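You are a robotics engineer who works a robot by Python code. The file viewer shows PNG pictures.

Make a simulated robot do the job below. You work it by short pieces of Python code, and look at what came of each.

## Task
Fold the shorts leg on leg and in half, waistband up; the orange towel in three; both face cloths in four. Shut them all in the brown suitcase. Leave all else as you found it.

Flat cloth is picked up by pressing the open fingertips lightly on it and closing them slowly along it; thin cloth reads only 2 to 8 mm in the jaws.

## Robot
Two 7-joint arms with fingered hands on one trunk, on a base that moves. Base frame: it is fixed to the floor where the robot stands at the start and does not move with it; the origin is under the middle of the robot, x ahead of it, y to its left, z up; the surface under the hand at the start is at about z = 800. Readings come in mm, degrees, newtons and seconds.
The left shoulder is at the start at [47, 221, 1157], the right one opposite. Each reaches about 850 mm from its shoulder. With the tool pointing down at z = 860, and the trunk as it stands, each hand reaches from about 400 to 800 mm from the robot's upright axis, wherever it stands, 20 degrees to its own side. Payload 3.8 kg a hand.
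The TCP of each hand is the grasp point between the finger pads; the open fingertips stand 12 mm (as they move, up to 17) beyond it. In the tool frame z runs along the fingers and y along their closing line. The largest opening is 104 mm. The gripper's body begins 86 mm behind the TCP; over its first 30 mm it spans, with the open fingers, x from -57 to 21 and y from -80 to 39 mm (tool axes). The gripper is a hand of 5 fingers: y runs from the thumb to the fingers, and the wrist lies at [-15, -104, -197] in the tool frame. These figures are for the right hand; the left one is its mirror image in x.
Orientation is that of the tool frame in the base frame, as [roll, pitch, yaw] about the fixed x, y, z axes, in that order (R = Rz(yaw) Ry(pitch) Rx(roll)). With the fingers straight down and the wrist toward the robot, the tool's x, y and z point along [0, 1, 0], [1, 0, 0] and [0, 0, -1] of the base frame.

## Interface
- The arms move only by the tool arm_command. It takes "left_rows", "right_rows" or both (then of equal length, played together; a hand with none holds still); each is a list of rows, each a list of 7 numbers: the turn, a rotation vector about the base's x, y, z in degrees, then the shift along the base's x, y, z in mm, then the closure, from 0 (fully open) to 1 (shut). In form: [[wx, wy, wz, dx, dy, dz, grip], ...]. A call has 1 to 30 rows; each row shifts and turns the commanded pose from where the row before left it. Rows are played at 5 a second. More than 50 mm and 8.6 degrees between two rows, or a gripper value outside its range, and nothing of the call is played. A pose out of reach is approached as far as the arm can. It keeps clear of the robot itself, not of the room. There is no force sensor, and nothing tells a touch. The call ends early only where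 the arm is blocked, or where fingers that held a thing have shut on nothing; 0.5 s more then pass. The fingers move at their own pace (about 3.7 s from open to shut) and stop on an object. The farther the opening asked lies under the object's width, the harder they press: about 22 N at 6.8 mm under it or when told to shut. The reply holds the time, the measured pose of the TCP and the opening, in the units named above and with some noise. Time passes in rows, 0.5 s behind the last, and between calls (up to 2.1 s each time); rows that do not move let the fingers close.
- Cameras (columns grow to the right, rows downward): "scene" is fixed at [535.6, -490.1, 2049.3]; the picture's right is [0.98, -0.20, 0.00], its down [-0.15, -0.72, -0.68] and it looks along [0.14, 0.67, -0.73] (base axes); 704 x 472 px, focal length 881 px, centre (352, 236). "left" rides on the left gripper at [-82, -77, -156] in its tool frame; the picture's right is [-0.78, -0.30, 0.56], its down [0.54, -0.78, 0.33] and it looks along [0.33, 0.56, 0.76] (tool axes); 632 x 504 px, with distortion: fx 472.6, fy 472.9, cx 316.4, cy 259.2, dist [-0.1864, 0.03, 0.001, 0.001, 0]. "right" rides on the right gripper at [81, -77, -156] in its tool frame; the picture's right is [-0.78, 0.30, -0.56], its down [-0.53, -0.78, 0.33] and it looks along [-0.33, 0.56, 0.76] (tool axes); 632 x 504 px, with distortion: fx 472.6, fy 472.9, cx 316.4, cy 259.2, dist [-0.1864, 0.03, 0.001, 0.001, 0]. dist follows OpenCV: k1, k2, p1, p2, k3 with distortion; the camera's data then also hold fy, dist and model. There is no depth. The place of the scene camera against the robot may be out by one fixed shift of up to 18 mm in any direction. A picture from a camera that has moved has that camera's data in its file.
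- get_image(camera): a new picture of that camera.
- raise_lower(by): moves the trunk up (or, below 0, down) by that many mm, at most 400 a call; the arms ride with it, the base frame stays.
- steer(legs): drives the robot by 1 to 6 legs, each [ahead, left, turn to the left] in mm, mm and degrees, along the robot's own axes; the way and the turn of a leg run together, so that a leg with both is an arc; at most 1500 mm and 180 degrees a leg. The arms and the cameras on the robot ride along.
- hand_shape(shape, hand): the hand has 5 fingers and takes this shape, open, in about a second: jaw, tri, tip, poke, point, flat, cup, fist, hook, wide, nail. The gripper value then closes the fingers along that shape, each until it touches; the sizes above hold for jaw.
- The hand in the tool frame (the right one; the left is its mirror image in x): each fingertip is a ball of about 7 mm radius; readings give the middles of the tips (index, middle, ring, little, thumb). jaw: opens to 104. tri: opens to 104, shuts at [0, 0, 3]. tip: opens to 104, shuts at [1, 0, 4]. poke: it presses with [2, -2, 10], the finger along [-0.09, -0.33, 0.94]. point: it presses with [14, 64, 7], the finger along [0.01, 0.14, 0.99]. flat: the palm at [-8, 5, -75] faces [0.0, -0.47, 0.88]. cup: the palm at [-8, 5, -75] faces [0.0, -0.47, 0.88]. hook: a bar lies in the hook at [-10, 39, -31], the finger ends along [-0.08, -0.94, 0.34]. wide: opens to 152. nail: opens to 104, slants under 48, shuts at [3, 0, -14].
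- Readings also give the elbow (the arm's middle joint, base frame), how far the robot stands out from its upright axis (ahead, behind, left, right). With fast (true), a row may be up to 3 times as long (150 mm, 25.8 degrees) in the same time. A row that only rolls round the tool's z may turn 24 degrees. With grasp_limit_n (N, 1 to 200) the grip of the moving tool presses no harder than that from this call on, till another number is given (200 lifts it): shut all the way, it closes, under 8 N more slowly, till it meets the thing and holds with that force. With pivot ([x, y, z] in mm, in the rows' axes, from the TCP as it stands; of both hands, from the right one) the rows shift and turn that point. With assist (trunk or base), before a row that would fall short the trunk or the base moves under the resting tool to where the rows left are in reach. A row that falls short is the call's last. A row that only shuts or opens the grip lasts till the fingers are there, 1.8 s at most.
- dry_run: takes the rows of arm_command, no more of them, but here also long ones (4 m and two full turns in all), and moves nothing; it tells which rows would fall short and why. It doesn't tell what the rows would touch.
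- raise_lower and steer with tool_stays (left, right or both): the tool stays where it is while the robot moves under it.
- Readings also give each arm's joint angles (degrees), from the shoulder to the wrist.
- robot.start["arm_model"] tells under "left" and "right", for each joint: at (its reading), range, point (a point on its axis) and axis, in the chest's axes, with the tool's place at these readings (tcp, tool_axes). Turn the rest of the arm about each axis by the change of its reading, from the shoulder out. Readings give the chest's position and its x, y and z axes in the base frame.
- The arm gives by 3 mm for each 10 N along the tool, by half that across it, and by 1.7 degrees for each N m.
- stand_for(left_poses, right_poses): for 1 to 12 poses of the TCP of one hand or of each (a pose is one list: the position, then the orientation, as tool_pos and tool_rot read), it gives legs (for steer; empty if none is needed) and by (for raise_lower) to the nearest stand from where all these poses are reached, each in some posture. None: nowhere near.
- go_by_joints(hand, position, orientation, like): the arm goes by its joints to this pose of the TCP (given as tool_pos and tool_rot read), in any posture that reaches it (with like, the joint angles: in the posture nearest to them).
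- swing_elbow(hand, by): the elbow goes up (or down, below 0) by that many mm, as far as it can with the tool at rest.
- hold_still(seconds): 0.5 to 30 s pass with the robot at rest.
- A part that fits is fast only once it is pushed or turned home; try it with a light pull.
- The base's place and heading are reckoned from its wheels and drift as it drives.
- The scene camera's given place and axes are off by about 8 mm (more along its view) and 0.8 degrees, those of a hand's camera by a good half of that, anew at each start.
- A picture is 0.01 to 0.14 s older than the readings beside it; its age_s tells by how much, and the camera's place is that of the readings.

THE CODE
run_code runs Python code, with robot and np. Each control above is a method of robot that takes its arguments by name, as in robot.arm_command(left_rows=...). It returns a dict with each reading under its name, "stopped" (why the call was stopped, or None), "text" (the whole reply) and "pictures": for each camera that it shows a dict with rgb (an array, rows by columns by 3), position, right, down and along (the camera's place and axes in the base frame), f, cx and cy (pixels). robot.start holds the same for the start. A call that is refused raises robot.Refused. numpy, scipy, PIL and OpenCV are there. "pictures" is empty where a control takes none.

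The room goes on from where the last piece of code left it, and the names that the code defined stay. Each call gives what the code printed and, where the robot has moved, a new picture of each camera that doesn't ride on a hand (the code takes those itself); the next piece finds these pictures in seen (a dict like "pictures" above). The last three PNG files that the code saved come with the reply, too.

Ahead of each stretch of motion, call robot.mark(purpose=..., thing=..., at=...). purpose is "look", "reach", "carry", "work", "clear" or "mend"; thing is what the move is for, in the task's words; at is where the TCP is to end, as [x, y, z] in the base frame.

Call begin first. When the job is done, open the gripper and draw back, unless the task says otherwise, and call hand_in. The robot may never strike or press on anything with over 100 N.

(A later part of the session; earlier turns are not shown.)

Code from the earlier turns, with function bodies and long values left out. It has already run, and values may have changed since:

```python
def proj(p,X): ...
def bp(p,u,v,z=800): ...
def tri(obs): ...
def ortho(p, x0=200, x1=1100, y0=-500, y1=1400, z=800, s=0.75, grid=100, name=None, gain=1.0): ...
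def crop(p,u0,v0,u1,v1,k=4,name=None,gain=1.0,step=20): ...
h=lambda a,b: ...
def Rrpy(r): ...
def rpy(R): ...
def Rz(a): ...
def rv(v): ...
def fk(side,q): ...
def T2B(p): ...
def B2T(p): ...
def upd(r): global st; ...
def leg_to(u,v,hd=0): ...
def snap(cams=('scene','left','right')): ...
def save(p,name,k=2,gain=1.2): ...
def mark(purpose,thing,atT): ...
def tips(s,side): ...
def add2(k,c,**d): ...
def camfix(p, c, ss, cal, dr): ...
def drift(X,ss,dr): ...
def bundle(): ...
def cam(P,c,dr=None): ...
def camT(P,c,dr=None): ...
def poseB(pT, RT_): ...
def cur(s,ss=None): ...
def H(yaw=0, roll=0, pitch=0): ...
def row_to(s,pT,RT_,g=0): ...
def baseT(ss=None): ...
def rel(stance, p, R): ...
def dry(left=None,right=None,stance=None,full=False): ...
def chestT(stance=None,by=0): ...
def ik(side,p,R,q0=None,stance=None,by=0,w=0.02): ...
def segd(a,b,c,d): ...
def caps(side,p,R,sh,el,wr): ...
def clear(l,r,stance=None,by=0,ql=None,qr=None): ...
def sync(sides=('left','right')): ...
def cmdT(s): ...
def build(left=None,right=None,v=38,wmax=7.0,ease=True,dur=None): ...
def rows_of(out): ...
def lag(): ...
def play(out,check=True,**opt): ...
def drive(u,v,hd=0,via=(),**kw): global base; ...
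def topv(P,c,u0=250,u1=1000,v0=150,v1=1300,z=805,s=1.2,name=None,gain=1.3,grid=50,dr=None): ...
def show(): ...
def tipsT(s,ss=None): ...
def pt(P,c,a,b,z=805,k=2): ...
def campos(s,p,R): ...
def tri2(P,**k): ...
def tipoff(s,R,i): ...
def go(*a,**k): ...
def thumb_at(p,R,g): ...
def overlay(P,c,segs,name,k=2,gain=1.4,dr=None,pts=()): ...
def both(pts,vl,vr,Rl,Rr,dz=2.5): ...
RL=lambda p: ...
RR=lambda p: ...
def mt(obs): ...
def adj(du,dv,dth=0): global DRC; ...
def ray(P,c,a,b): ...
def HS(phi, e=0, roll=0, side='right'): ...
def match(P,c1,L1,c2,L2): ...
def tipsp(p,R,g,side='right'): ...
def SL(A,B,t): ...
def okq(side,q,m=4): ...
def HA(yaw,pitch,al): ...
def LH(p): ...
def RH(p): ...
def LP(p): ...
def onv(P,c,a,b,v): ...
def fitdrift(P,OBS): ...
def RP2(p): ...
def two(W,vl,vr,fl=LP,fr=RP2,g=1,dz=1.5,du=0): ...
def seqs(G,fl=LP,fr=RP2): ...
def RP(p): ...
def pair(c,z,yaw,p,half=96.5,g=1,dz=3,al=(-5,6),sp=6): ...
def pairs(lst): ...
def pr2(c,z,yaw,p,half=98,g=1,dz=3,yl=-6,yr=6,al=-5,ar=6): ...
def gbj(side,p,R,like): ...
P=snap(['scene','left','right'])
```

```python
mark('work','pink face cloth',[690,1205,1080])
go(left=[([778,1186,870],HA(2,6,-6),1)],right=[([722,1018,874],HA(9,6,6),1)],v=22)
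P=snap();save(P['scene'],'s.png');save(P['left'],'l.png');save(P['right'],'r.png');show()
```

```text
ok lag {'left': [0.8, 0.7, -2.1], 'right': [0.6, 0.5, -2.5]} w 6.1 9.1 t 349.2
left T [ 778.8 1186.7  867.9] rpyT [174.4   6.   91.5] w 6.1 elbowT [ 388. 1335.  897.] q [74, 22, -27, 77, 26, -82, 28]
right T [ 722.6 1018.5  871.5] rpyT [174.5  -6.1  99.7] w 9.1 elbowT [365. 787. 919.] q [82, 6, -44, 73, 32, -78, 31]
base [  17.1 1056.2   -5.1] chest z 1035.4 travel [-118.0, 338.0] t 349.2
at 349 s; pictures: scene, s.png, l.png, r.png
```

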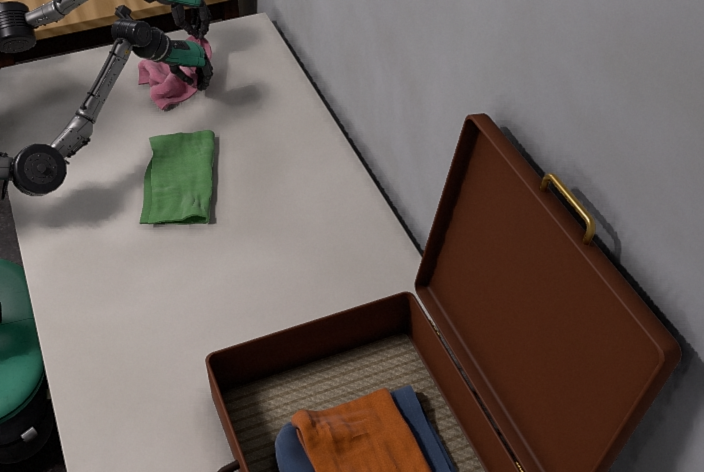

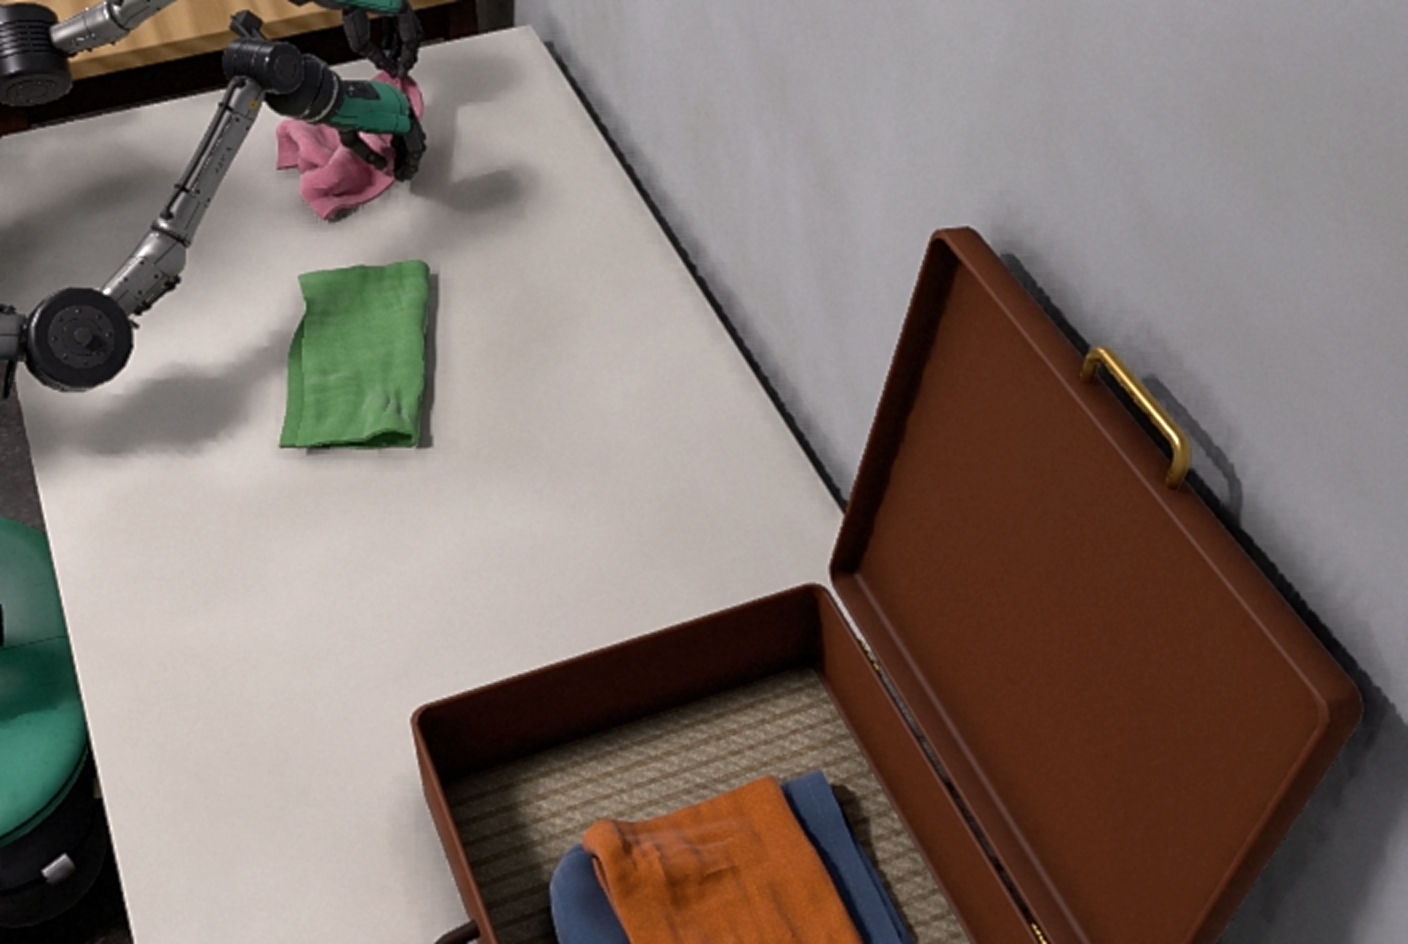

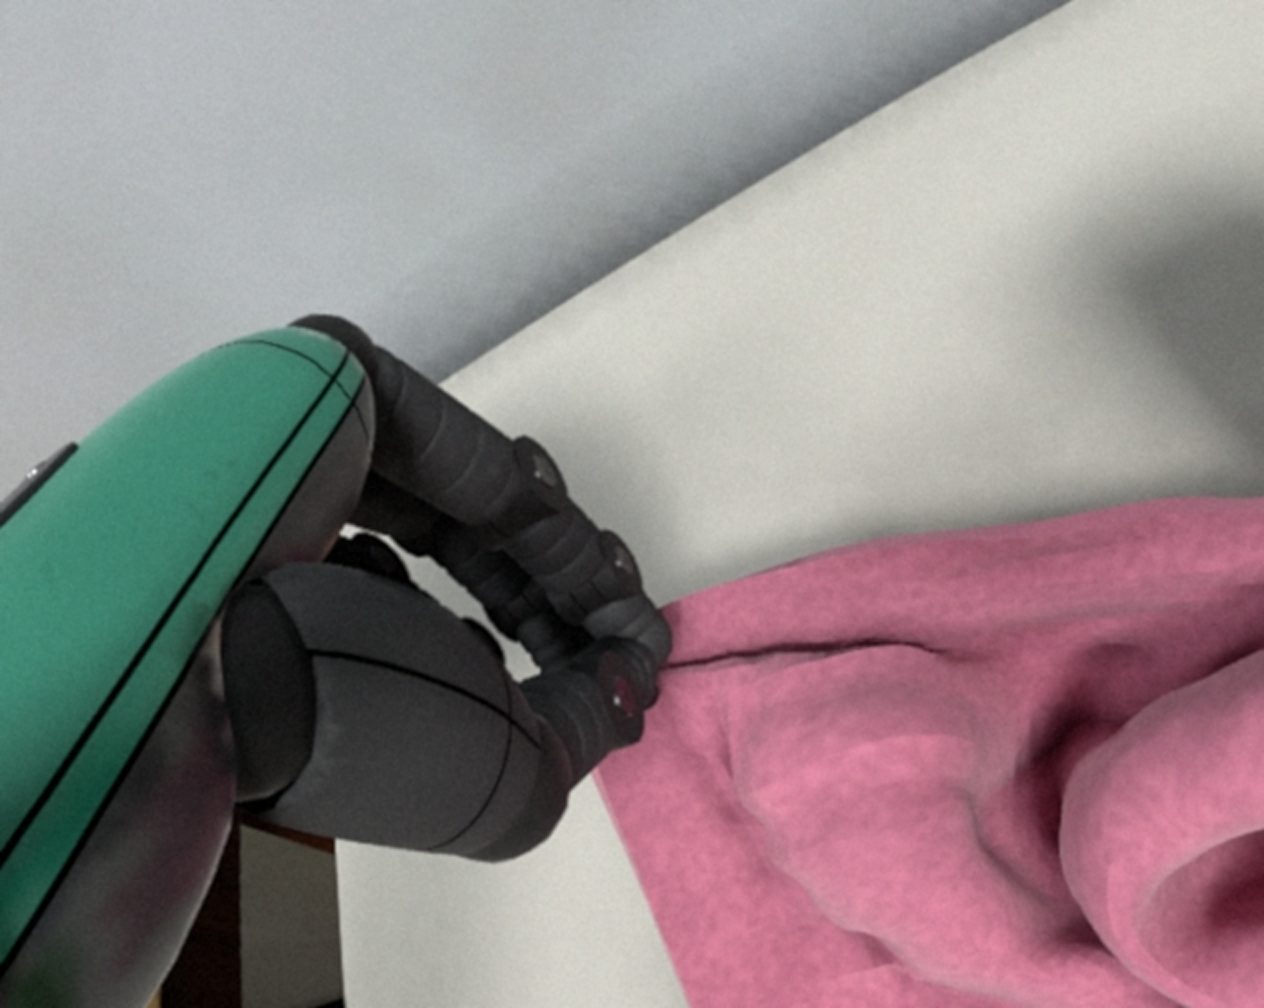

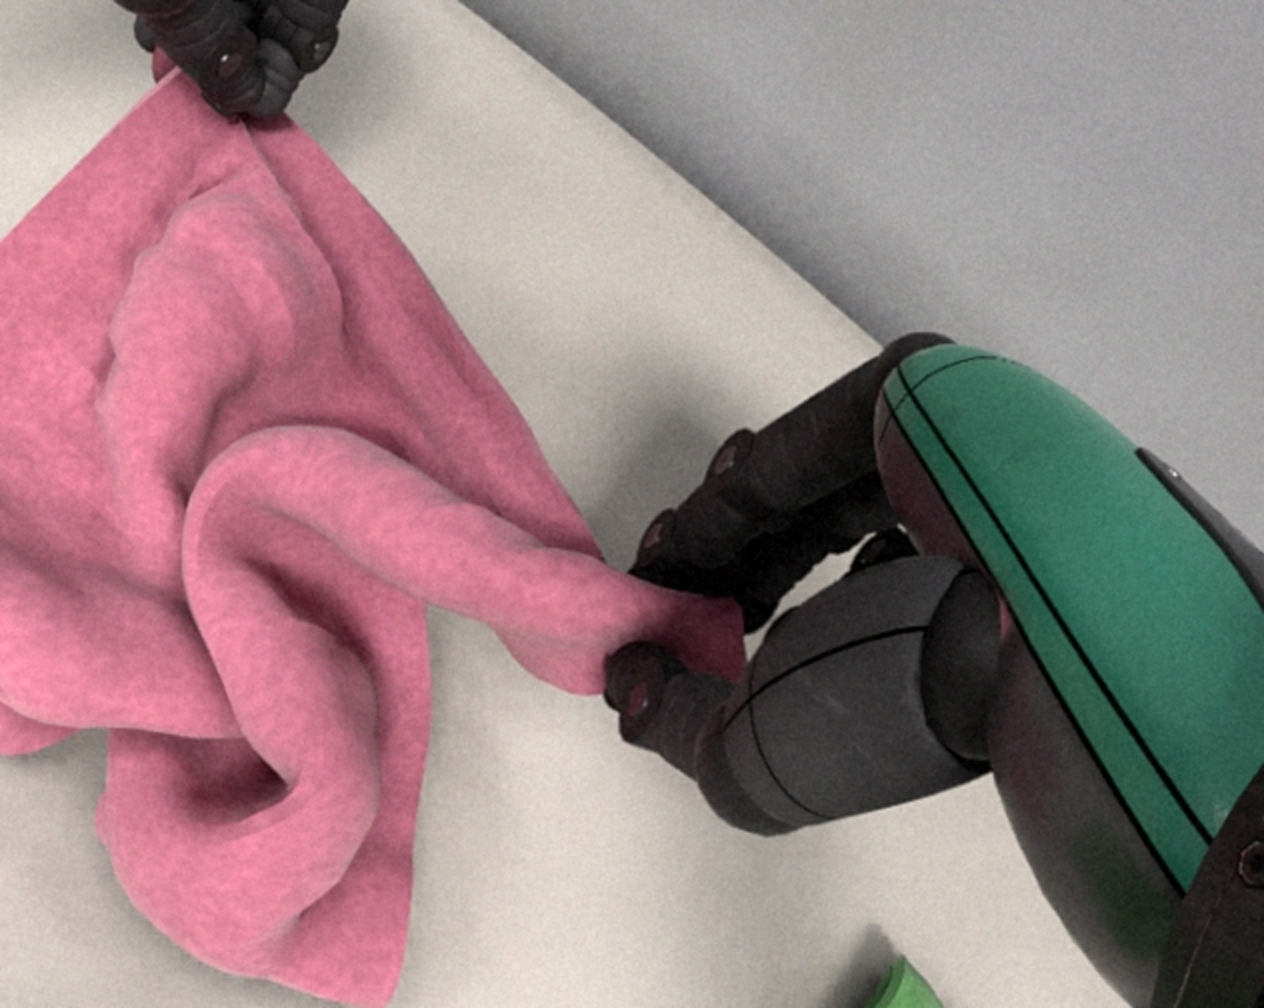

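```python
l,r=pr2((700,1108),935,0,10,half=99)
print(dry(left=[l],right=[r]))
go(left=[([750,1198,905],HA(-2,8,-5),1),l],right=[([716,1012,908],HA(7,8,6),1),r],v=30)
upd(robot.raise_lower(by=155));sync();show()
P=snap();save(P['scene'],'s.png');save(P['left'],'l.png');save(P['right'],'r.png')
```

```text
every row is in reach
ok lag {'left': [0.5, 0.3, -2.2], 'right': [0.6, -0.1, -2.2]} w 6.1 9.1 t 350.6
left T [ 702.  1207.3 1085.8] rpyT [170.2   4.8  83.1] w 6.1 elbowT [ 323. 1354. 1066.] q [60, 24, -20, 86, 30, -84, 18]
right T [ 702.  1009.4 1089. ] rpyT [170.1  -6.   97.1] w 9.1 elbowT [ 314.  827. 1103.] q [71, -2, -31, 66, 20, -78, 23]
base [  17.2 1056.1   -5.1] chest z 1202.2 travel [-273.0, 183.0] t 353.1
at 353 s; pictures: scene, s.png, l.png, r.png
```

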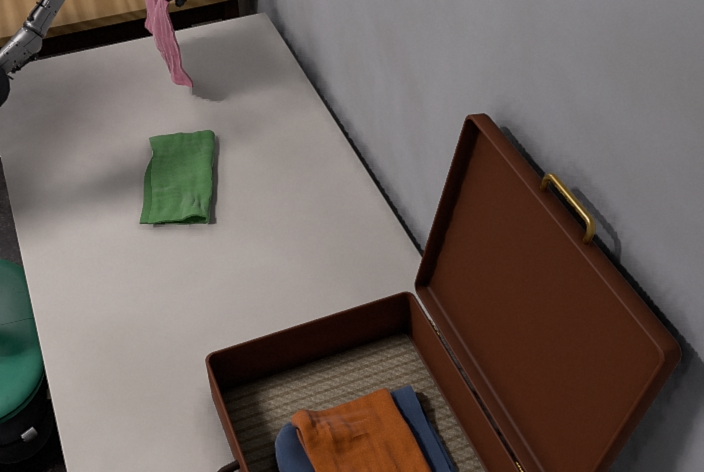

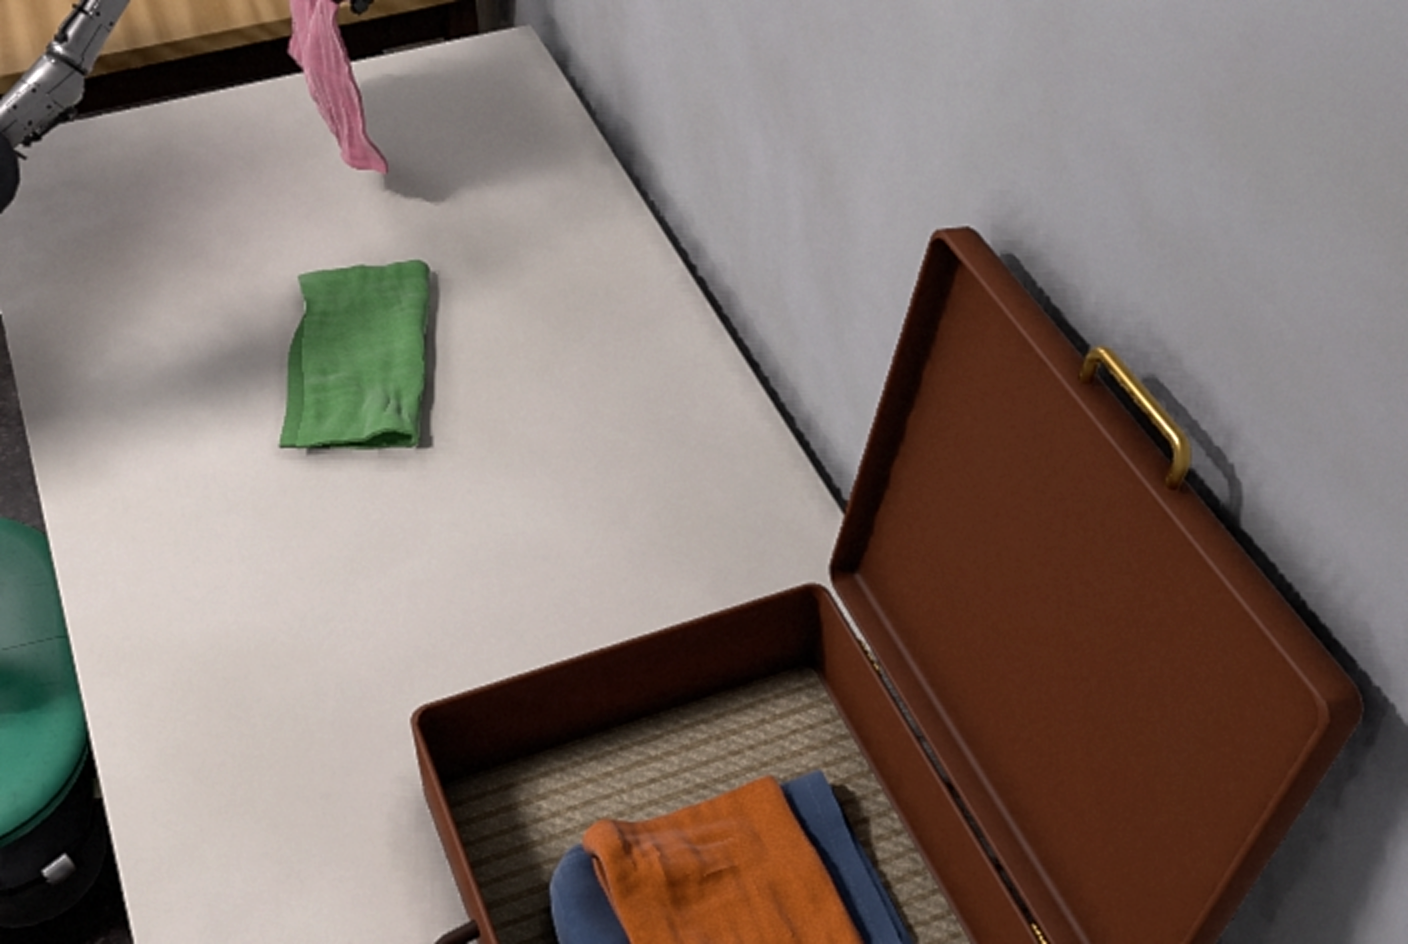

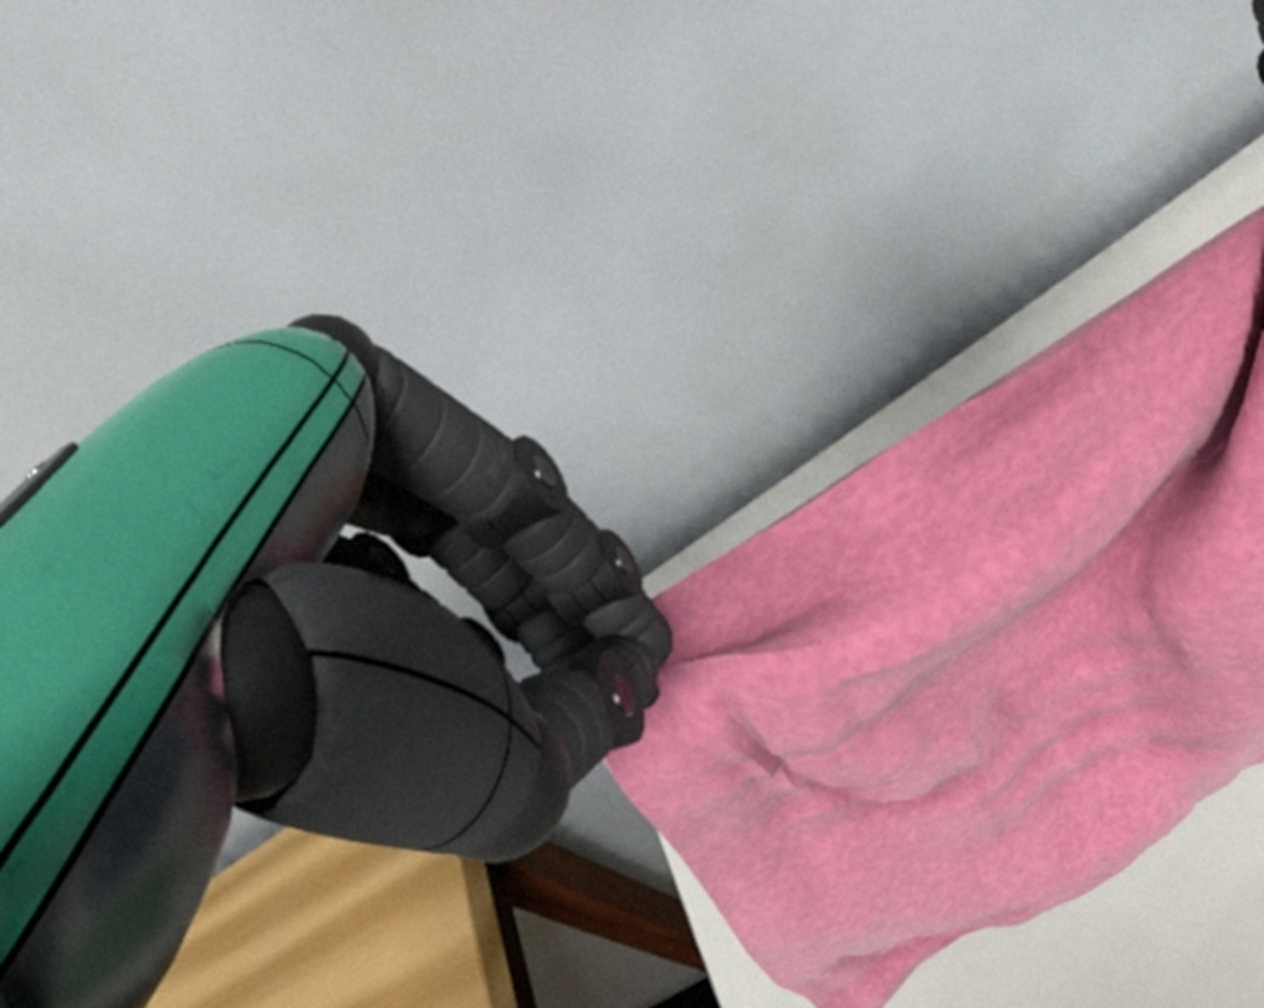

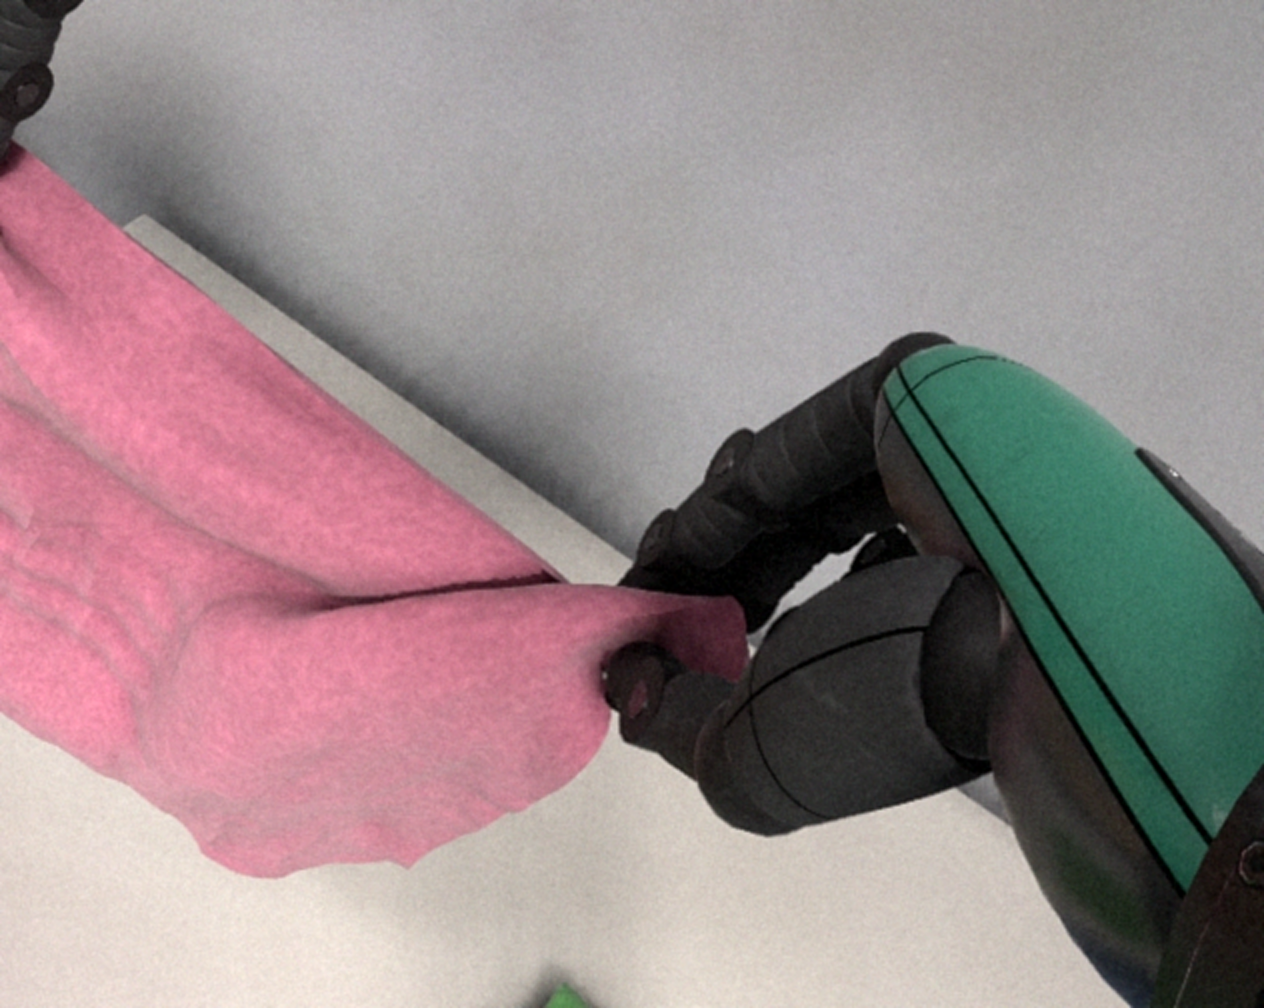

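```python
P=snap();crop(P['scene'],110,0,250,130,k=8,name='s.png',gain=1.3);save(P['left'],'l.png');save(P['right'],'r.png');show()
```

```text
left T [ 702.  1207.3 1085.8] rpyT [170.2   4.8  83.1] w 6.1 elbowT [ 323. 1354. 1066.] q [60, 24, -20, 86, 30, -84, 18]
right T [ 702.  1009.4 1089. ] rpyT [170.1  -6.   97.1] w 9.1 elbowT [ 314.  827. 1103.] q [71, -2, -31, 66, 20, -78, 23]
base [  17.2 1056.1   -5.1] chest z 1202.2 travel [-273.0, 183.0] t 353.1
at 355 s; pictures: s.png, l.png, r.png
```

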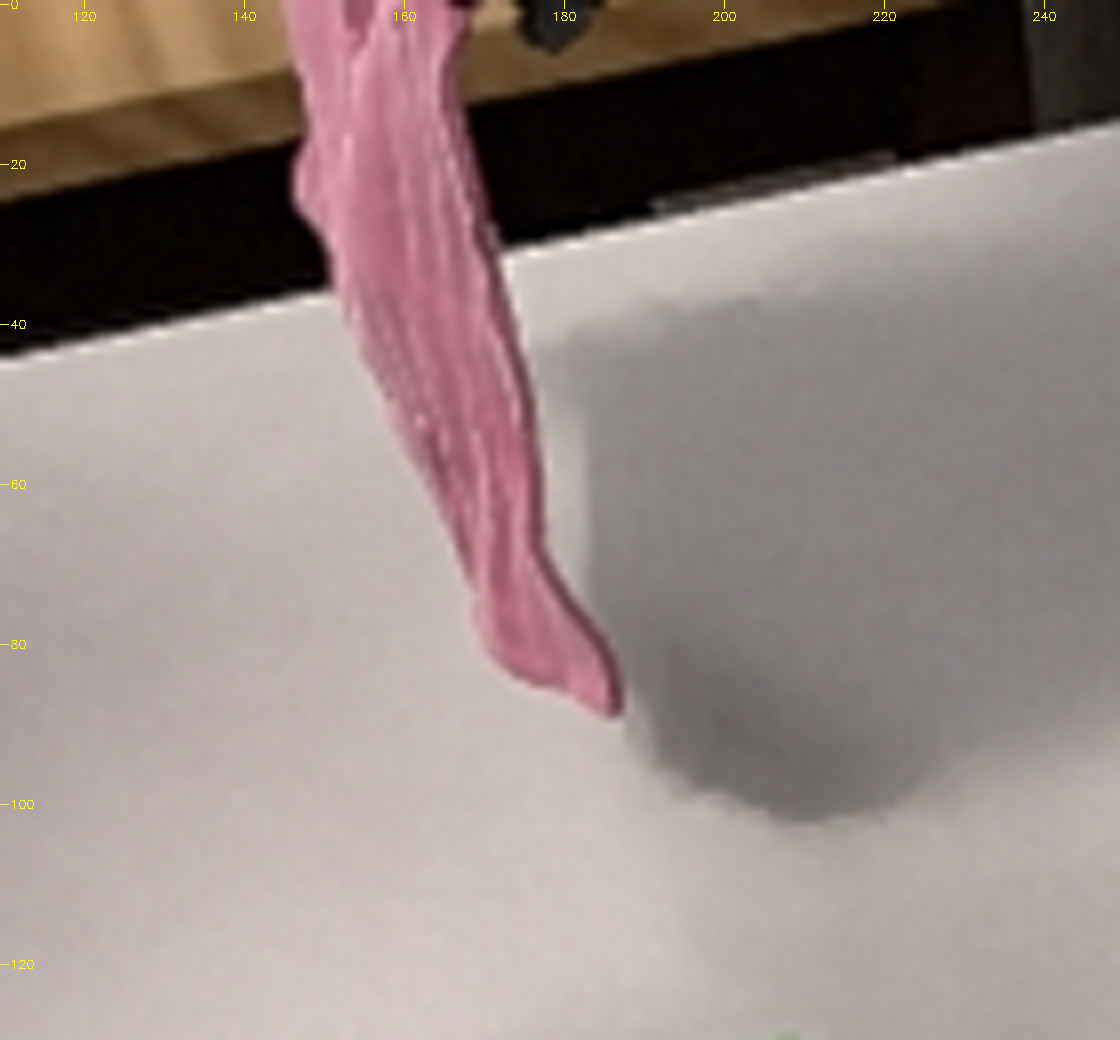

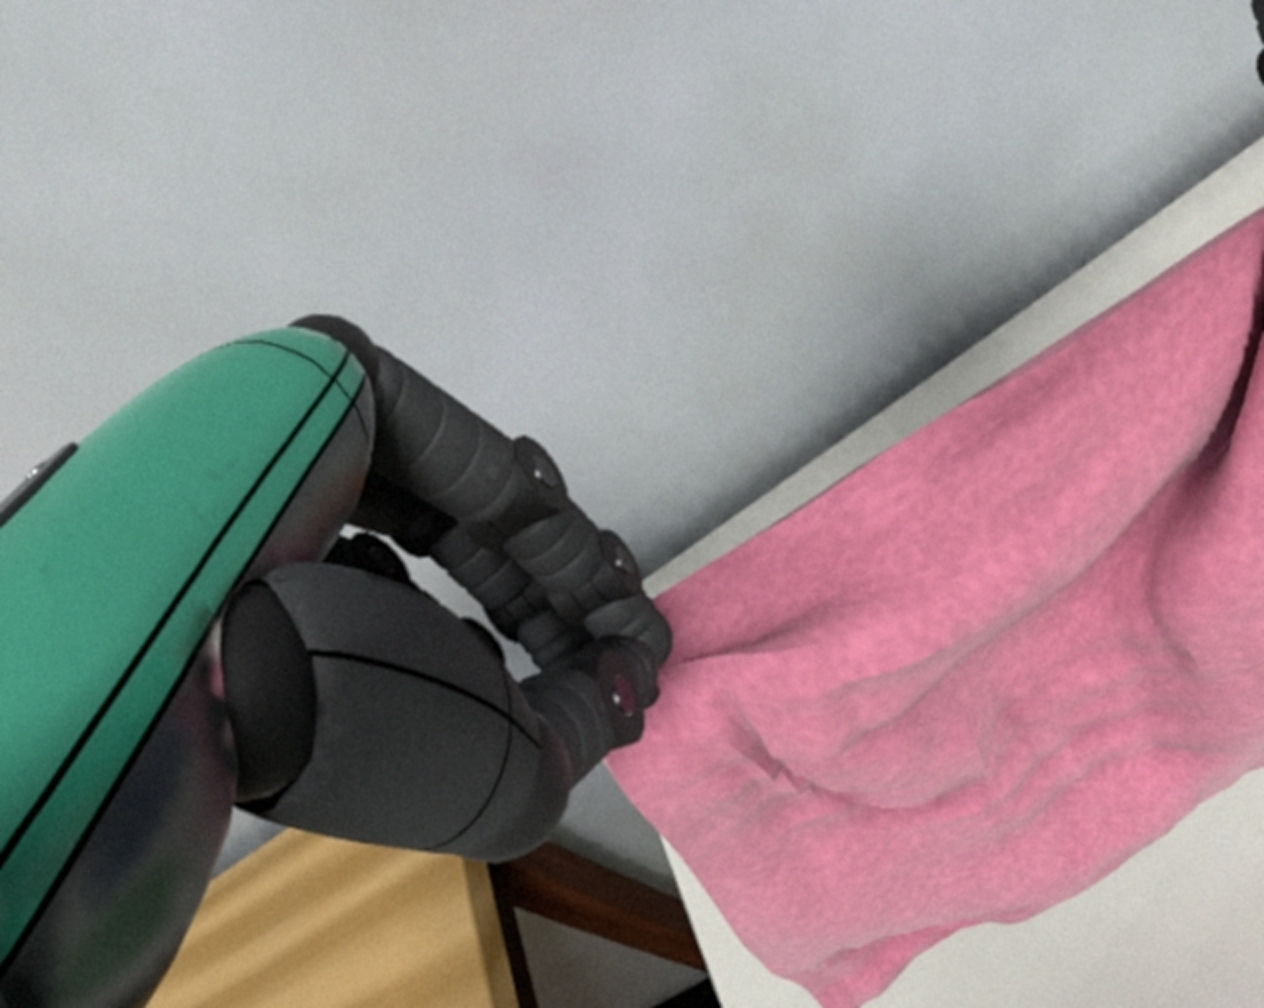

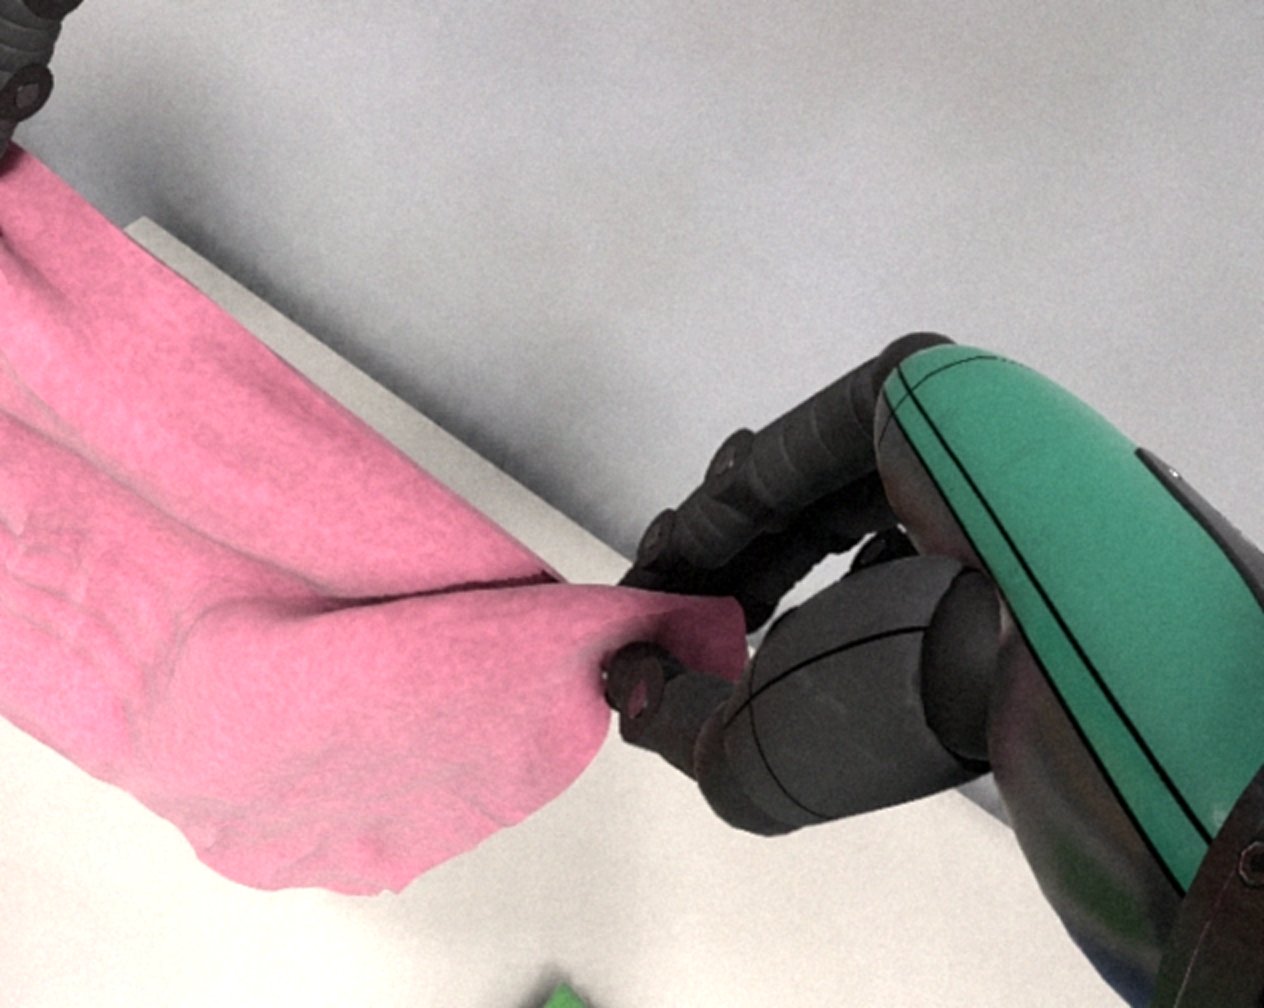

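```python
print(tri2(P,scene=(372.5,177.5),right=(398,892)))
print(tri2(P,scene=(293,46),left=(842,1012)))
# top edge
E=match(P,'right',[(10,74),(50,105),(100,146),(150,186),(200,226),(250,264),(280,289)],'left',[(328,299),(400,258),(500,193),(560,153),(631,104)])
# bottom edge
B=match(P,'left',[(440,491),(480,464),(515,459),(560,433),(600,401),(630,384)],'right',[(-60,330),(0,358),(50,389),(88,413),(100,430),(130,444),(195,447)])
print(tipsT('left'),tipsT('right'))
```

```text
(array([708.6, 993.2, 871.3]), [array([ 0.9, -0.5]), array([-1.3,  2.7])])
(array([ 683.4, 1253.9,  886.3]), [array([-0.3,  0.1]), array([-0.6, -1. ])])
(10, 74) [328. 299.] [ 732.3 1196.8 1075.8] 5.1
(50, 105) [328. 299.] [ 804.8 1222.   993.9] 5.2
(100, 146) [328. 299.] [1111.6 1329.2  645. ] 2.2
(150, 186) [343.  290.5] [ 9445.8  3736.1 -8887.6] 1.5
(200, 226) [400. 258.] [ 4061.6  1423.7 -2820.8] 4.2
(250, 264) [454.2 222.8] [ 3830.1   740.7 -2592.7] 3.7
(280, 289) [616.2 114.2] [ 751.6 1024.9 1039. ] 0.6
(440, 491) [-12.5 352.2] [ 1568.2  2074.9 -2424.5] 0.0
(480, 464) [ 22.9 372.2] [1147.4 1458.4 -790.1] 0.0
(515, 459) [-17.5 349.8] [ 694.3 1184.   822. ] 0.0
(560, 433) [ -7.5 354.5] [ 664.5 1143.8  939. ] 0.0
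(600, 401) [ 37.5 381.2] [ 669.6 1113.6  930.2] 0.2
(630, 384) [ 37.5 381.2] [ 653.1 1104.1  989.4] 0.0
[[ 709.03208315 1200.09692509 1085.03782173]
 [ 715.62779484 1216.50593179 1082.87193014]
 [ 710.35048667 1233.63539272 1084.30775273]
 [ 711.88067894 1249.05194224 1095.47773538]
 [ 703.15815714 1206.25340489 1088.53707161]] [[ 717.39662839 1017.54451331 1086.89569874]
 [ 715.84303598 1000.98195157 1085.47517091]
 [ 712.8891365   982.31751837 1086.93236378]
 [ 714.11693183  967.5467791  1097.71975365]
 [ 699.38270293 1010.81000274 1088.96327154]]
at 355 s; pictures: none, as the robot has not moved
```

```python
mark('work','pink face cloth',[712,1207,1026])
W=[(712,1026,10),(672,996,10),(640,968,10),(590,922,10),(545,882,10),(575,884,8),(620,858,6),(640,830,4)]
print(dry(**two(W,1207,1010,fr=RP,dz=16)))
go(**two(W[:1],1207,1010,fr=RP,dz=16),v=22)
P=snap();crop(P['scene'],110,0,250,130,k=8,name='s.png',gain=1.3);save(P['left'],'l.png');save(P['right'],'r.png');show()
```

```text
every row is in reach
ok lag {'left': [-1.5, -0.4, 1.6], 'right': [-1.7, -0.1, 1.3]} w 6.1 9.1 t 356.7
left T [ 710.5 1206.6 1027.6] rpyT [170.    4.7  83.1] w 6.1 elbowT [ 309. 1355. 1042.] q [54, 24, -20, 84, 28, -77, 18]
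right T [ 710.3 1009.9 1043.3] rpyT [170.   -6.   97.1] w 9.1 elbowT [ 309.  819. 1090.] q [69, 0, -36, 64, 22, -72, 25]
base [  17.1 1056.2   -5.1] chest z 1201.7 travel [-273.0, 183.0] t 356.7
at 357 s; pictures: scene, s.png, l.png, r.png
```

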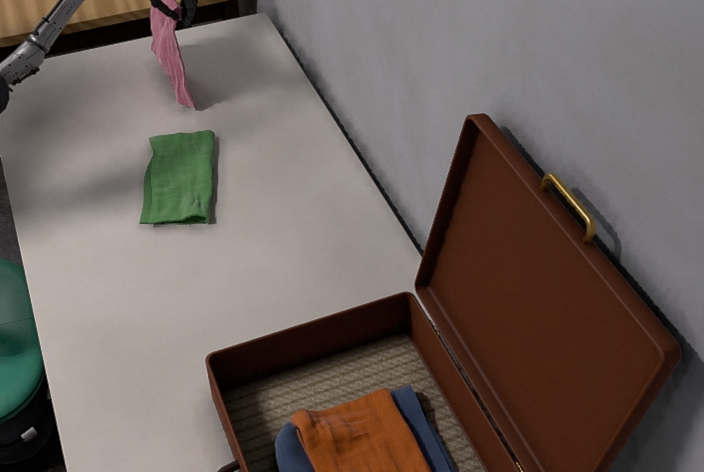

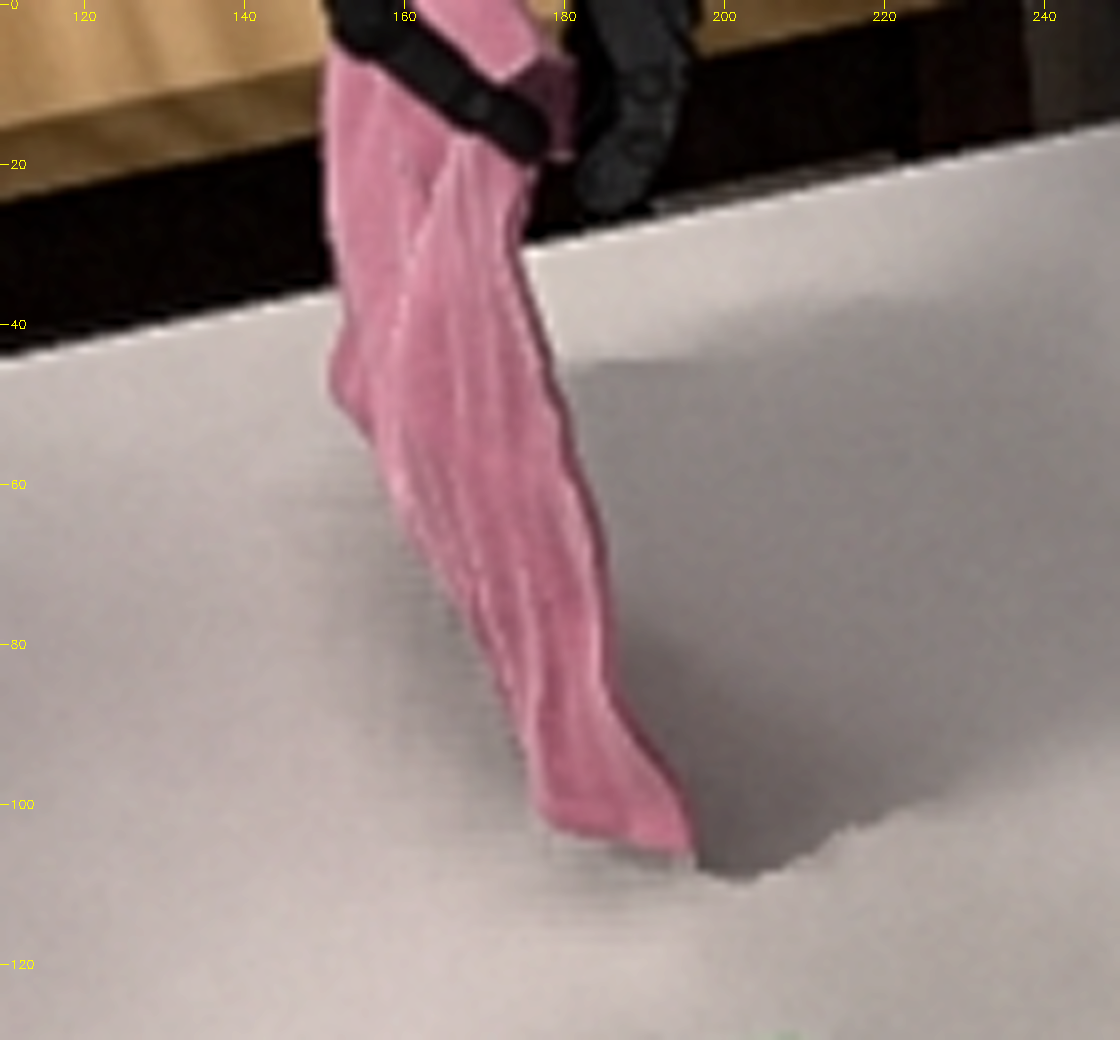

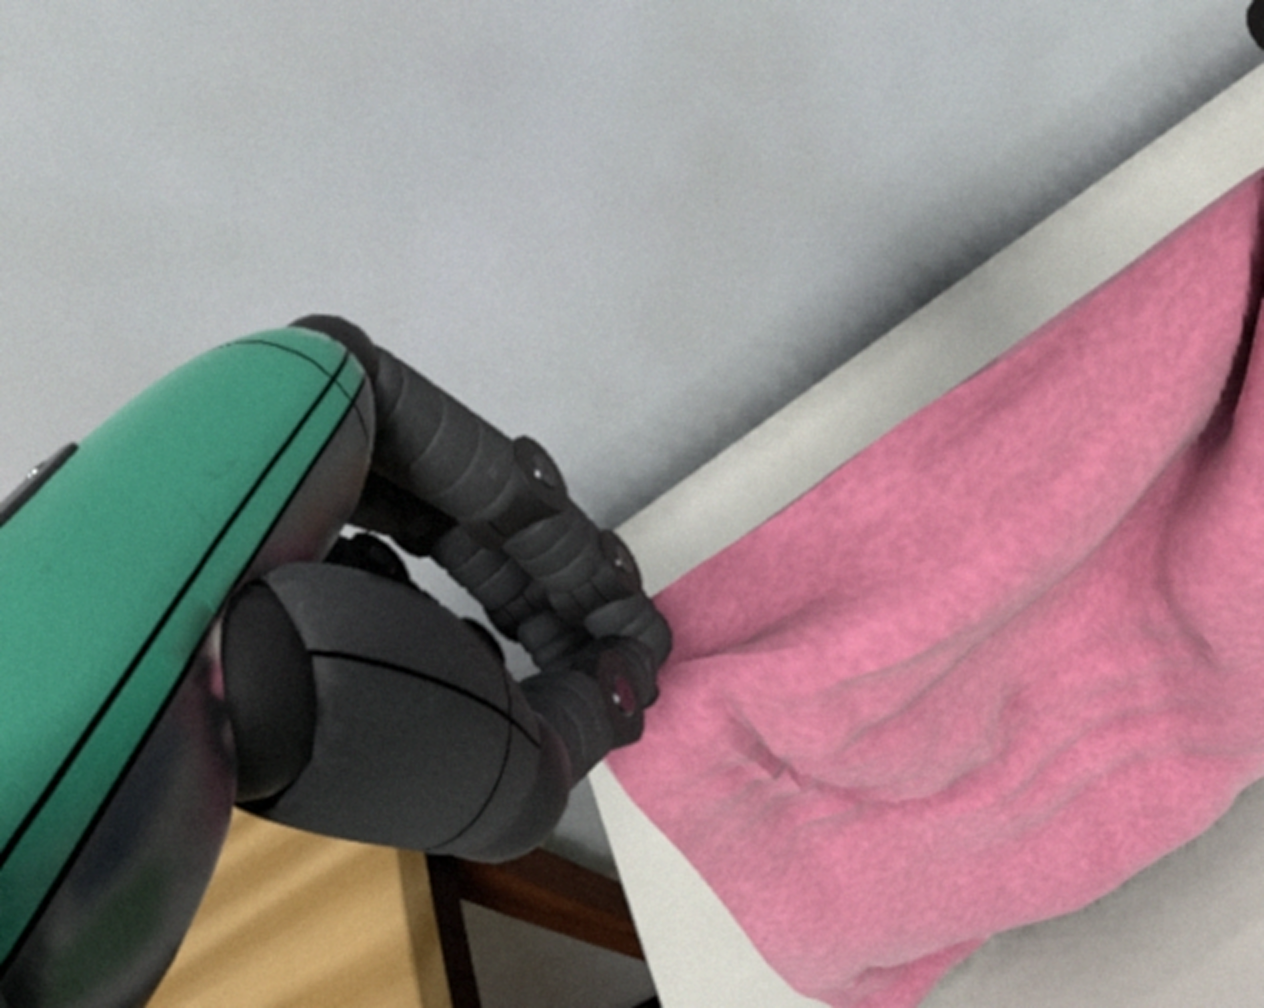

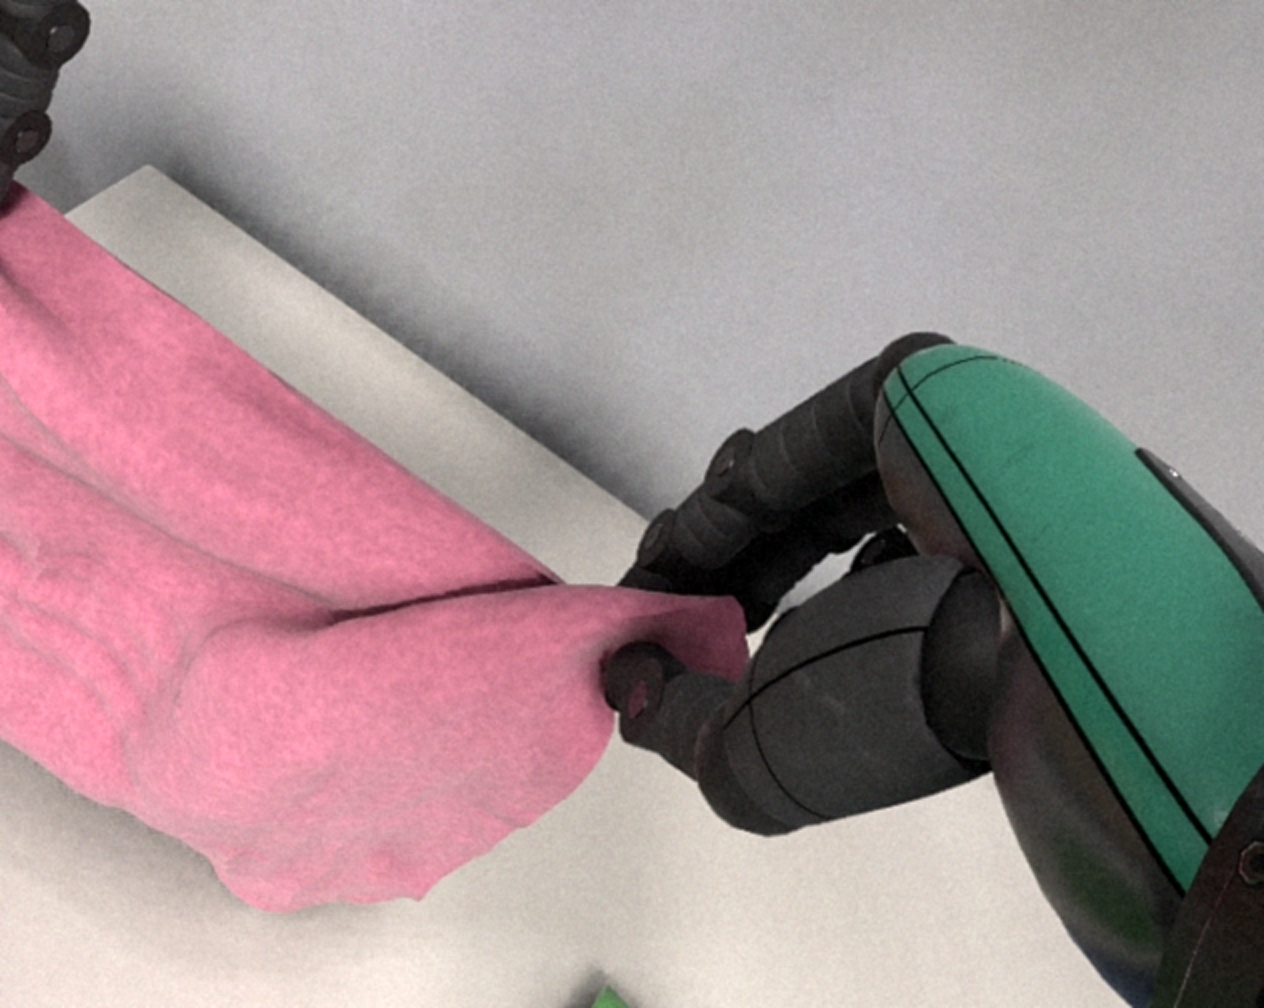

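```python
print(tri2(P,scene=(391.5,211.5),right=(420,898)))
print(tri2(P,scene=(356.5,203),right=(272,910)))
print(tri2(P,scene=(302.5,97),left=(875,1035)))
```

```text
(array([721.1, 985.2, 826.1]), [array([ 0.4, -0.2]), array([-0.5,  1.1])])
(array([ 691.6, 1032.1,  812.5]), [array([ 0.2, -0.1]), array([-0.3,  0.5])])
(array([ 682.6, 1248.4,  818.9]), [array([-0.5,  0.2]), array([-0.8, -1.6])])
at 357 s; pictures: none, as the robot has not moved
```

```python
mark('work','pink face cloth',[510,1207,880])
W=[(680,1016,10),(640,995,10),(598,964,10),(552,922,10),(510,882,10)]
L=[([u_,1207,z_],LP(p_),1) for u_,z_,p_ in W]
dzs=[16,16,15,12,8];dus=[0,0,-2,-5,-9]
Rr=[([u_+du,1010,z_+dz],RP(p_),1) for (u_,z_,p_),dz,du in zip(W,dzs,dus)]
print(dry(left=L,right=Rr))
go(left=L,right=Rr,v=28)
P=snap();topv(P,'scene',400,850,850,1320,z=805,s=2.2,name='s.png');save(P['left'],'l.png');save(P['right'],'r.png');show()
```

```text
every row is in reach
ok lag {'left': [-1.2, -0.1, 1.9], 'right': [-1.6, -0.1, 1.5]} w 6.1 8.0 t 359.8
left T [ 508.8 1206.9  883.9] rpyT [169.8   5.1  83.1] w 6.1 elbowT [ 117. 1430.  958.] q [4, 36, -13, 127, 18, -69, 33]
right T [ 499.4 1009.9  891.5] rpyT [169.9  -5.9  97. ] w 8.0 elbowT [173. 714. 964.] q [33, 24, -50, 116, 9, -76, 48]
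base [  17.1 1056.2   -5.1] chest z 1201.6 travel [-273.0, 183.0] t 359.8
at 360 s; pictures: scene, s.png, l.png, r.png
```

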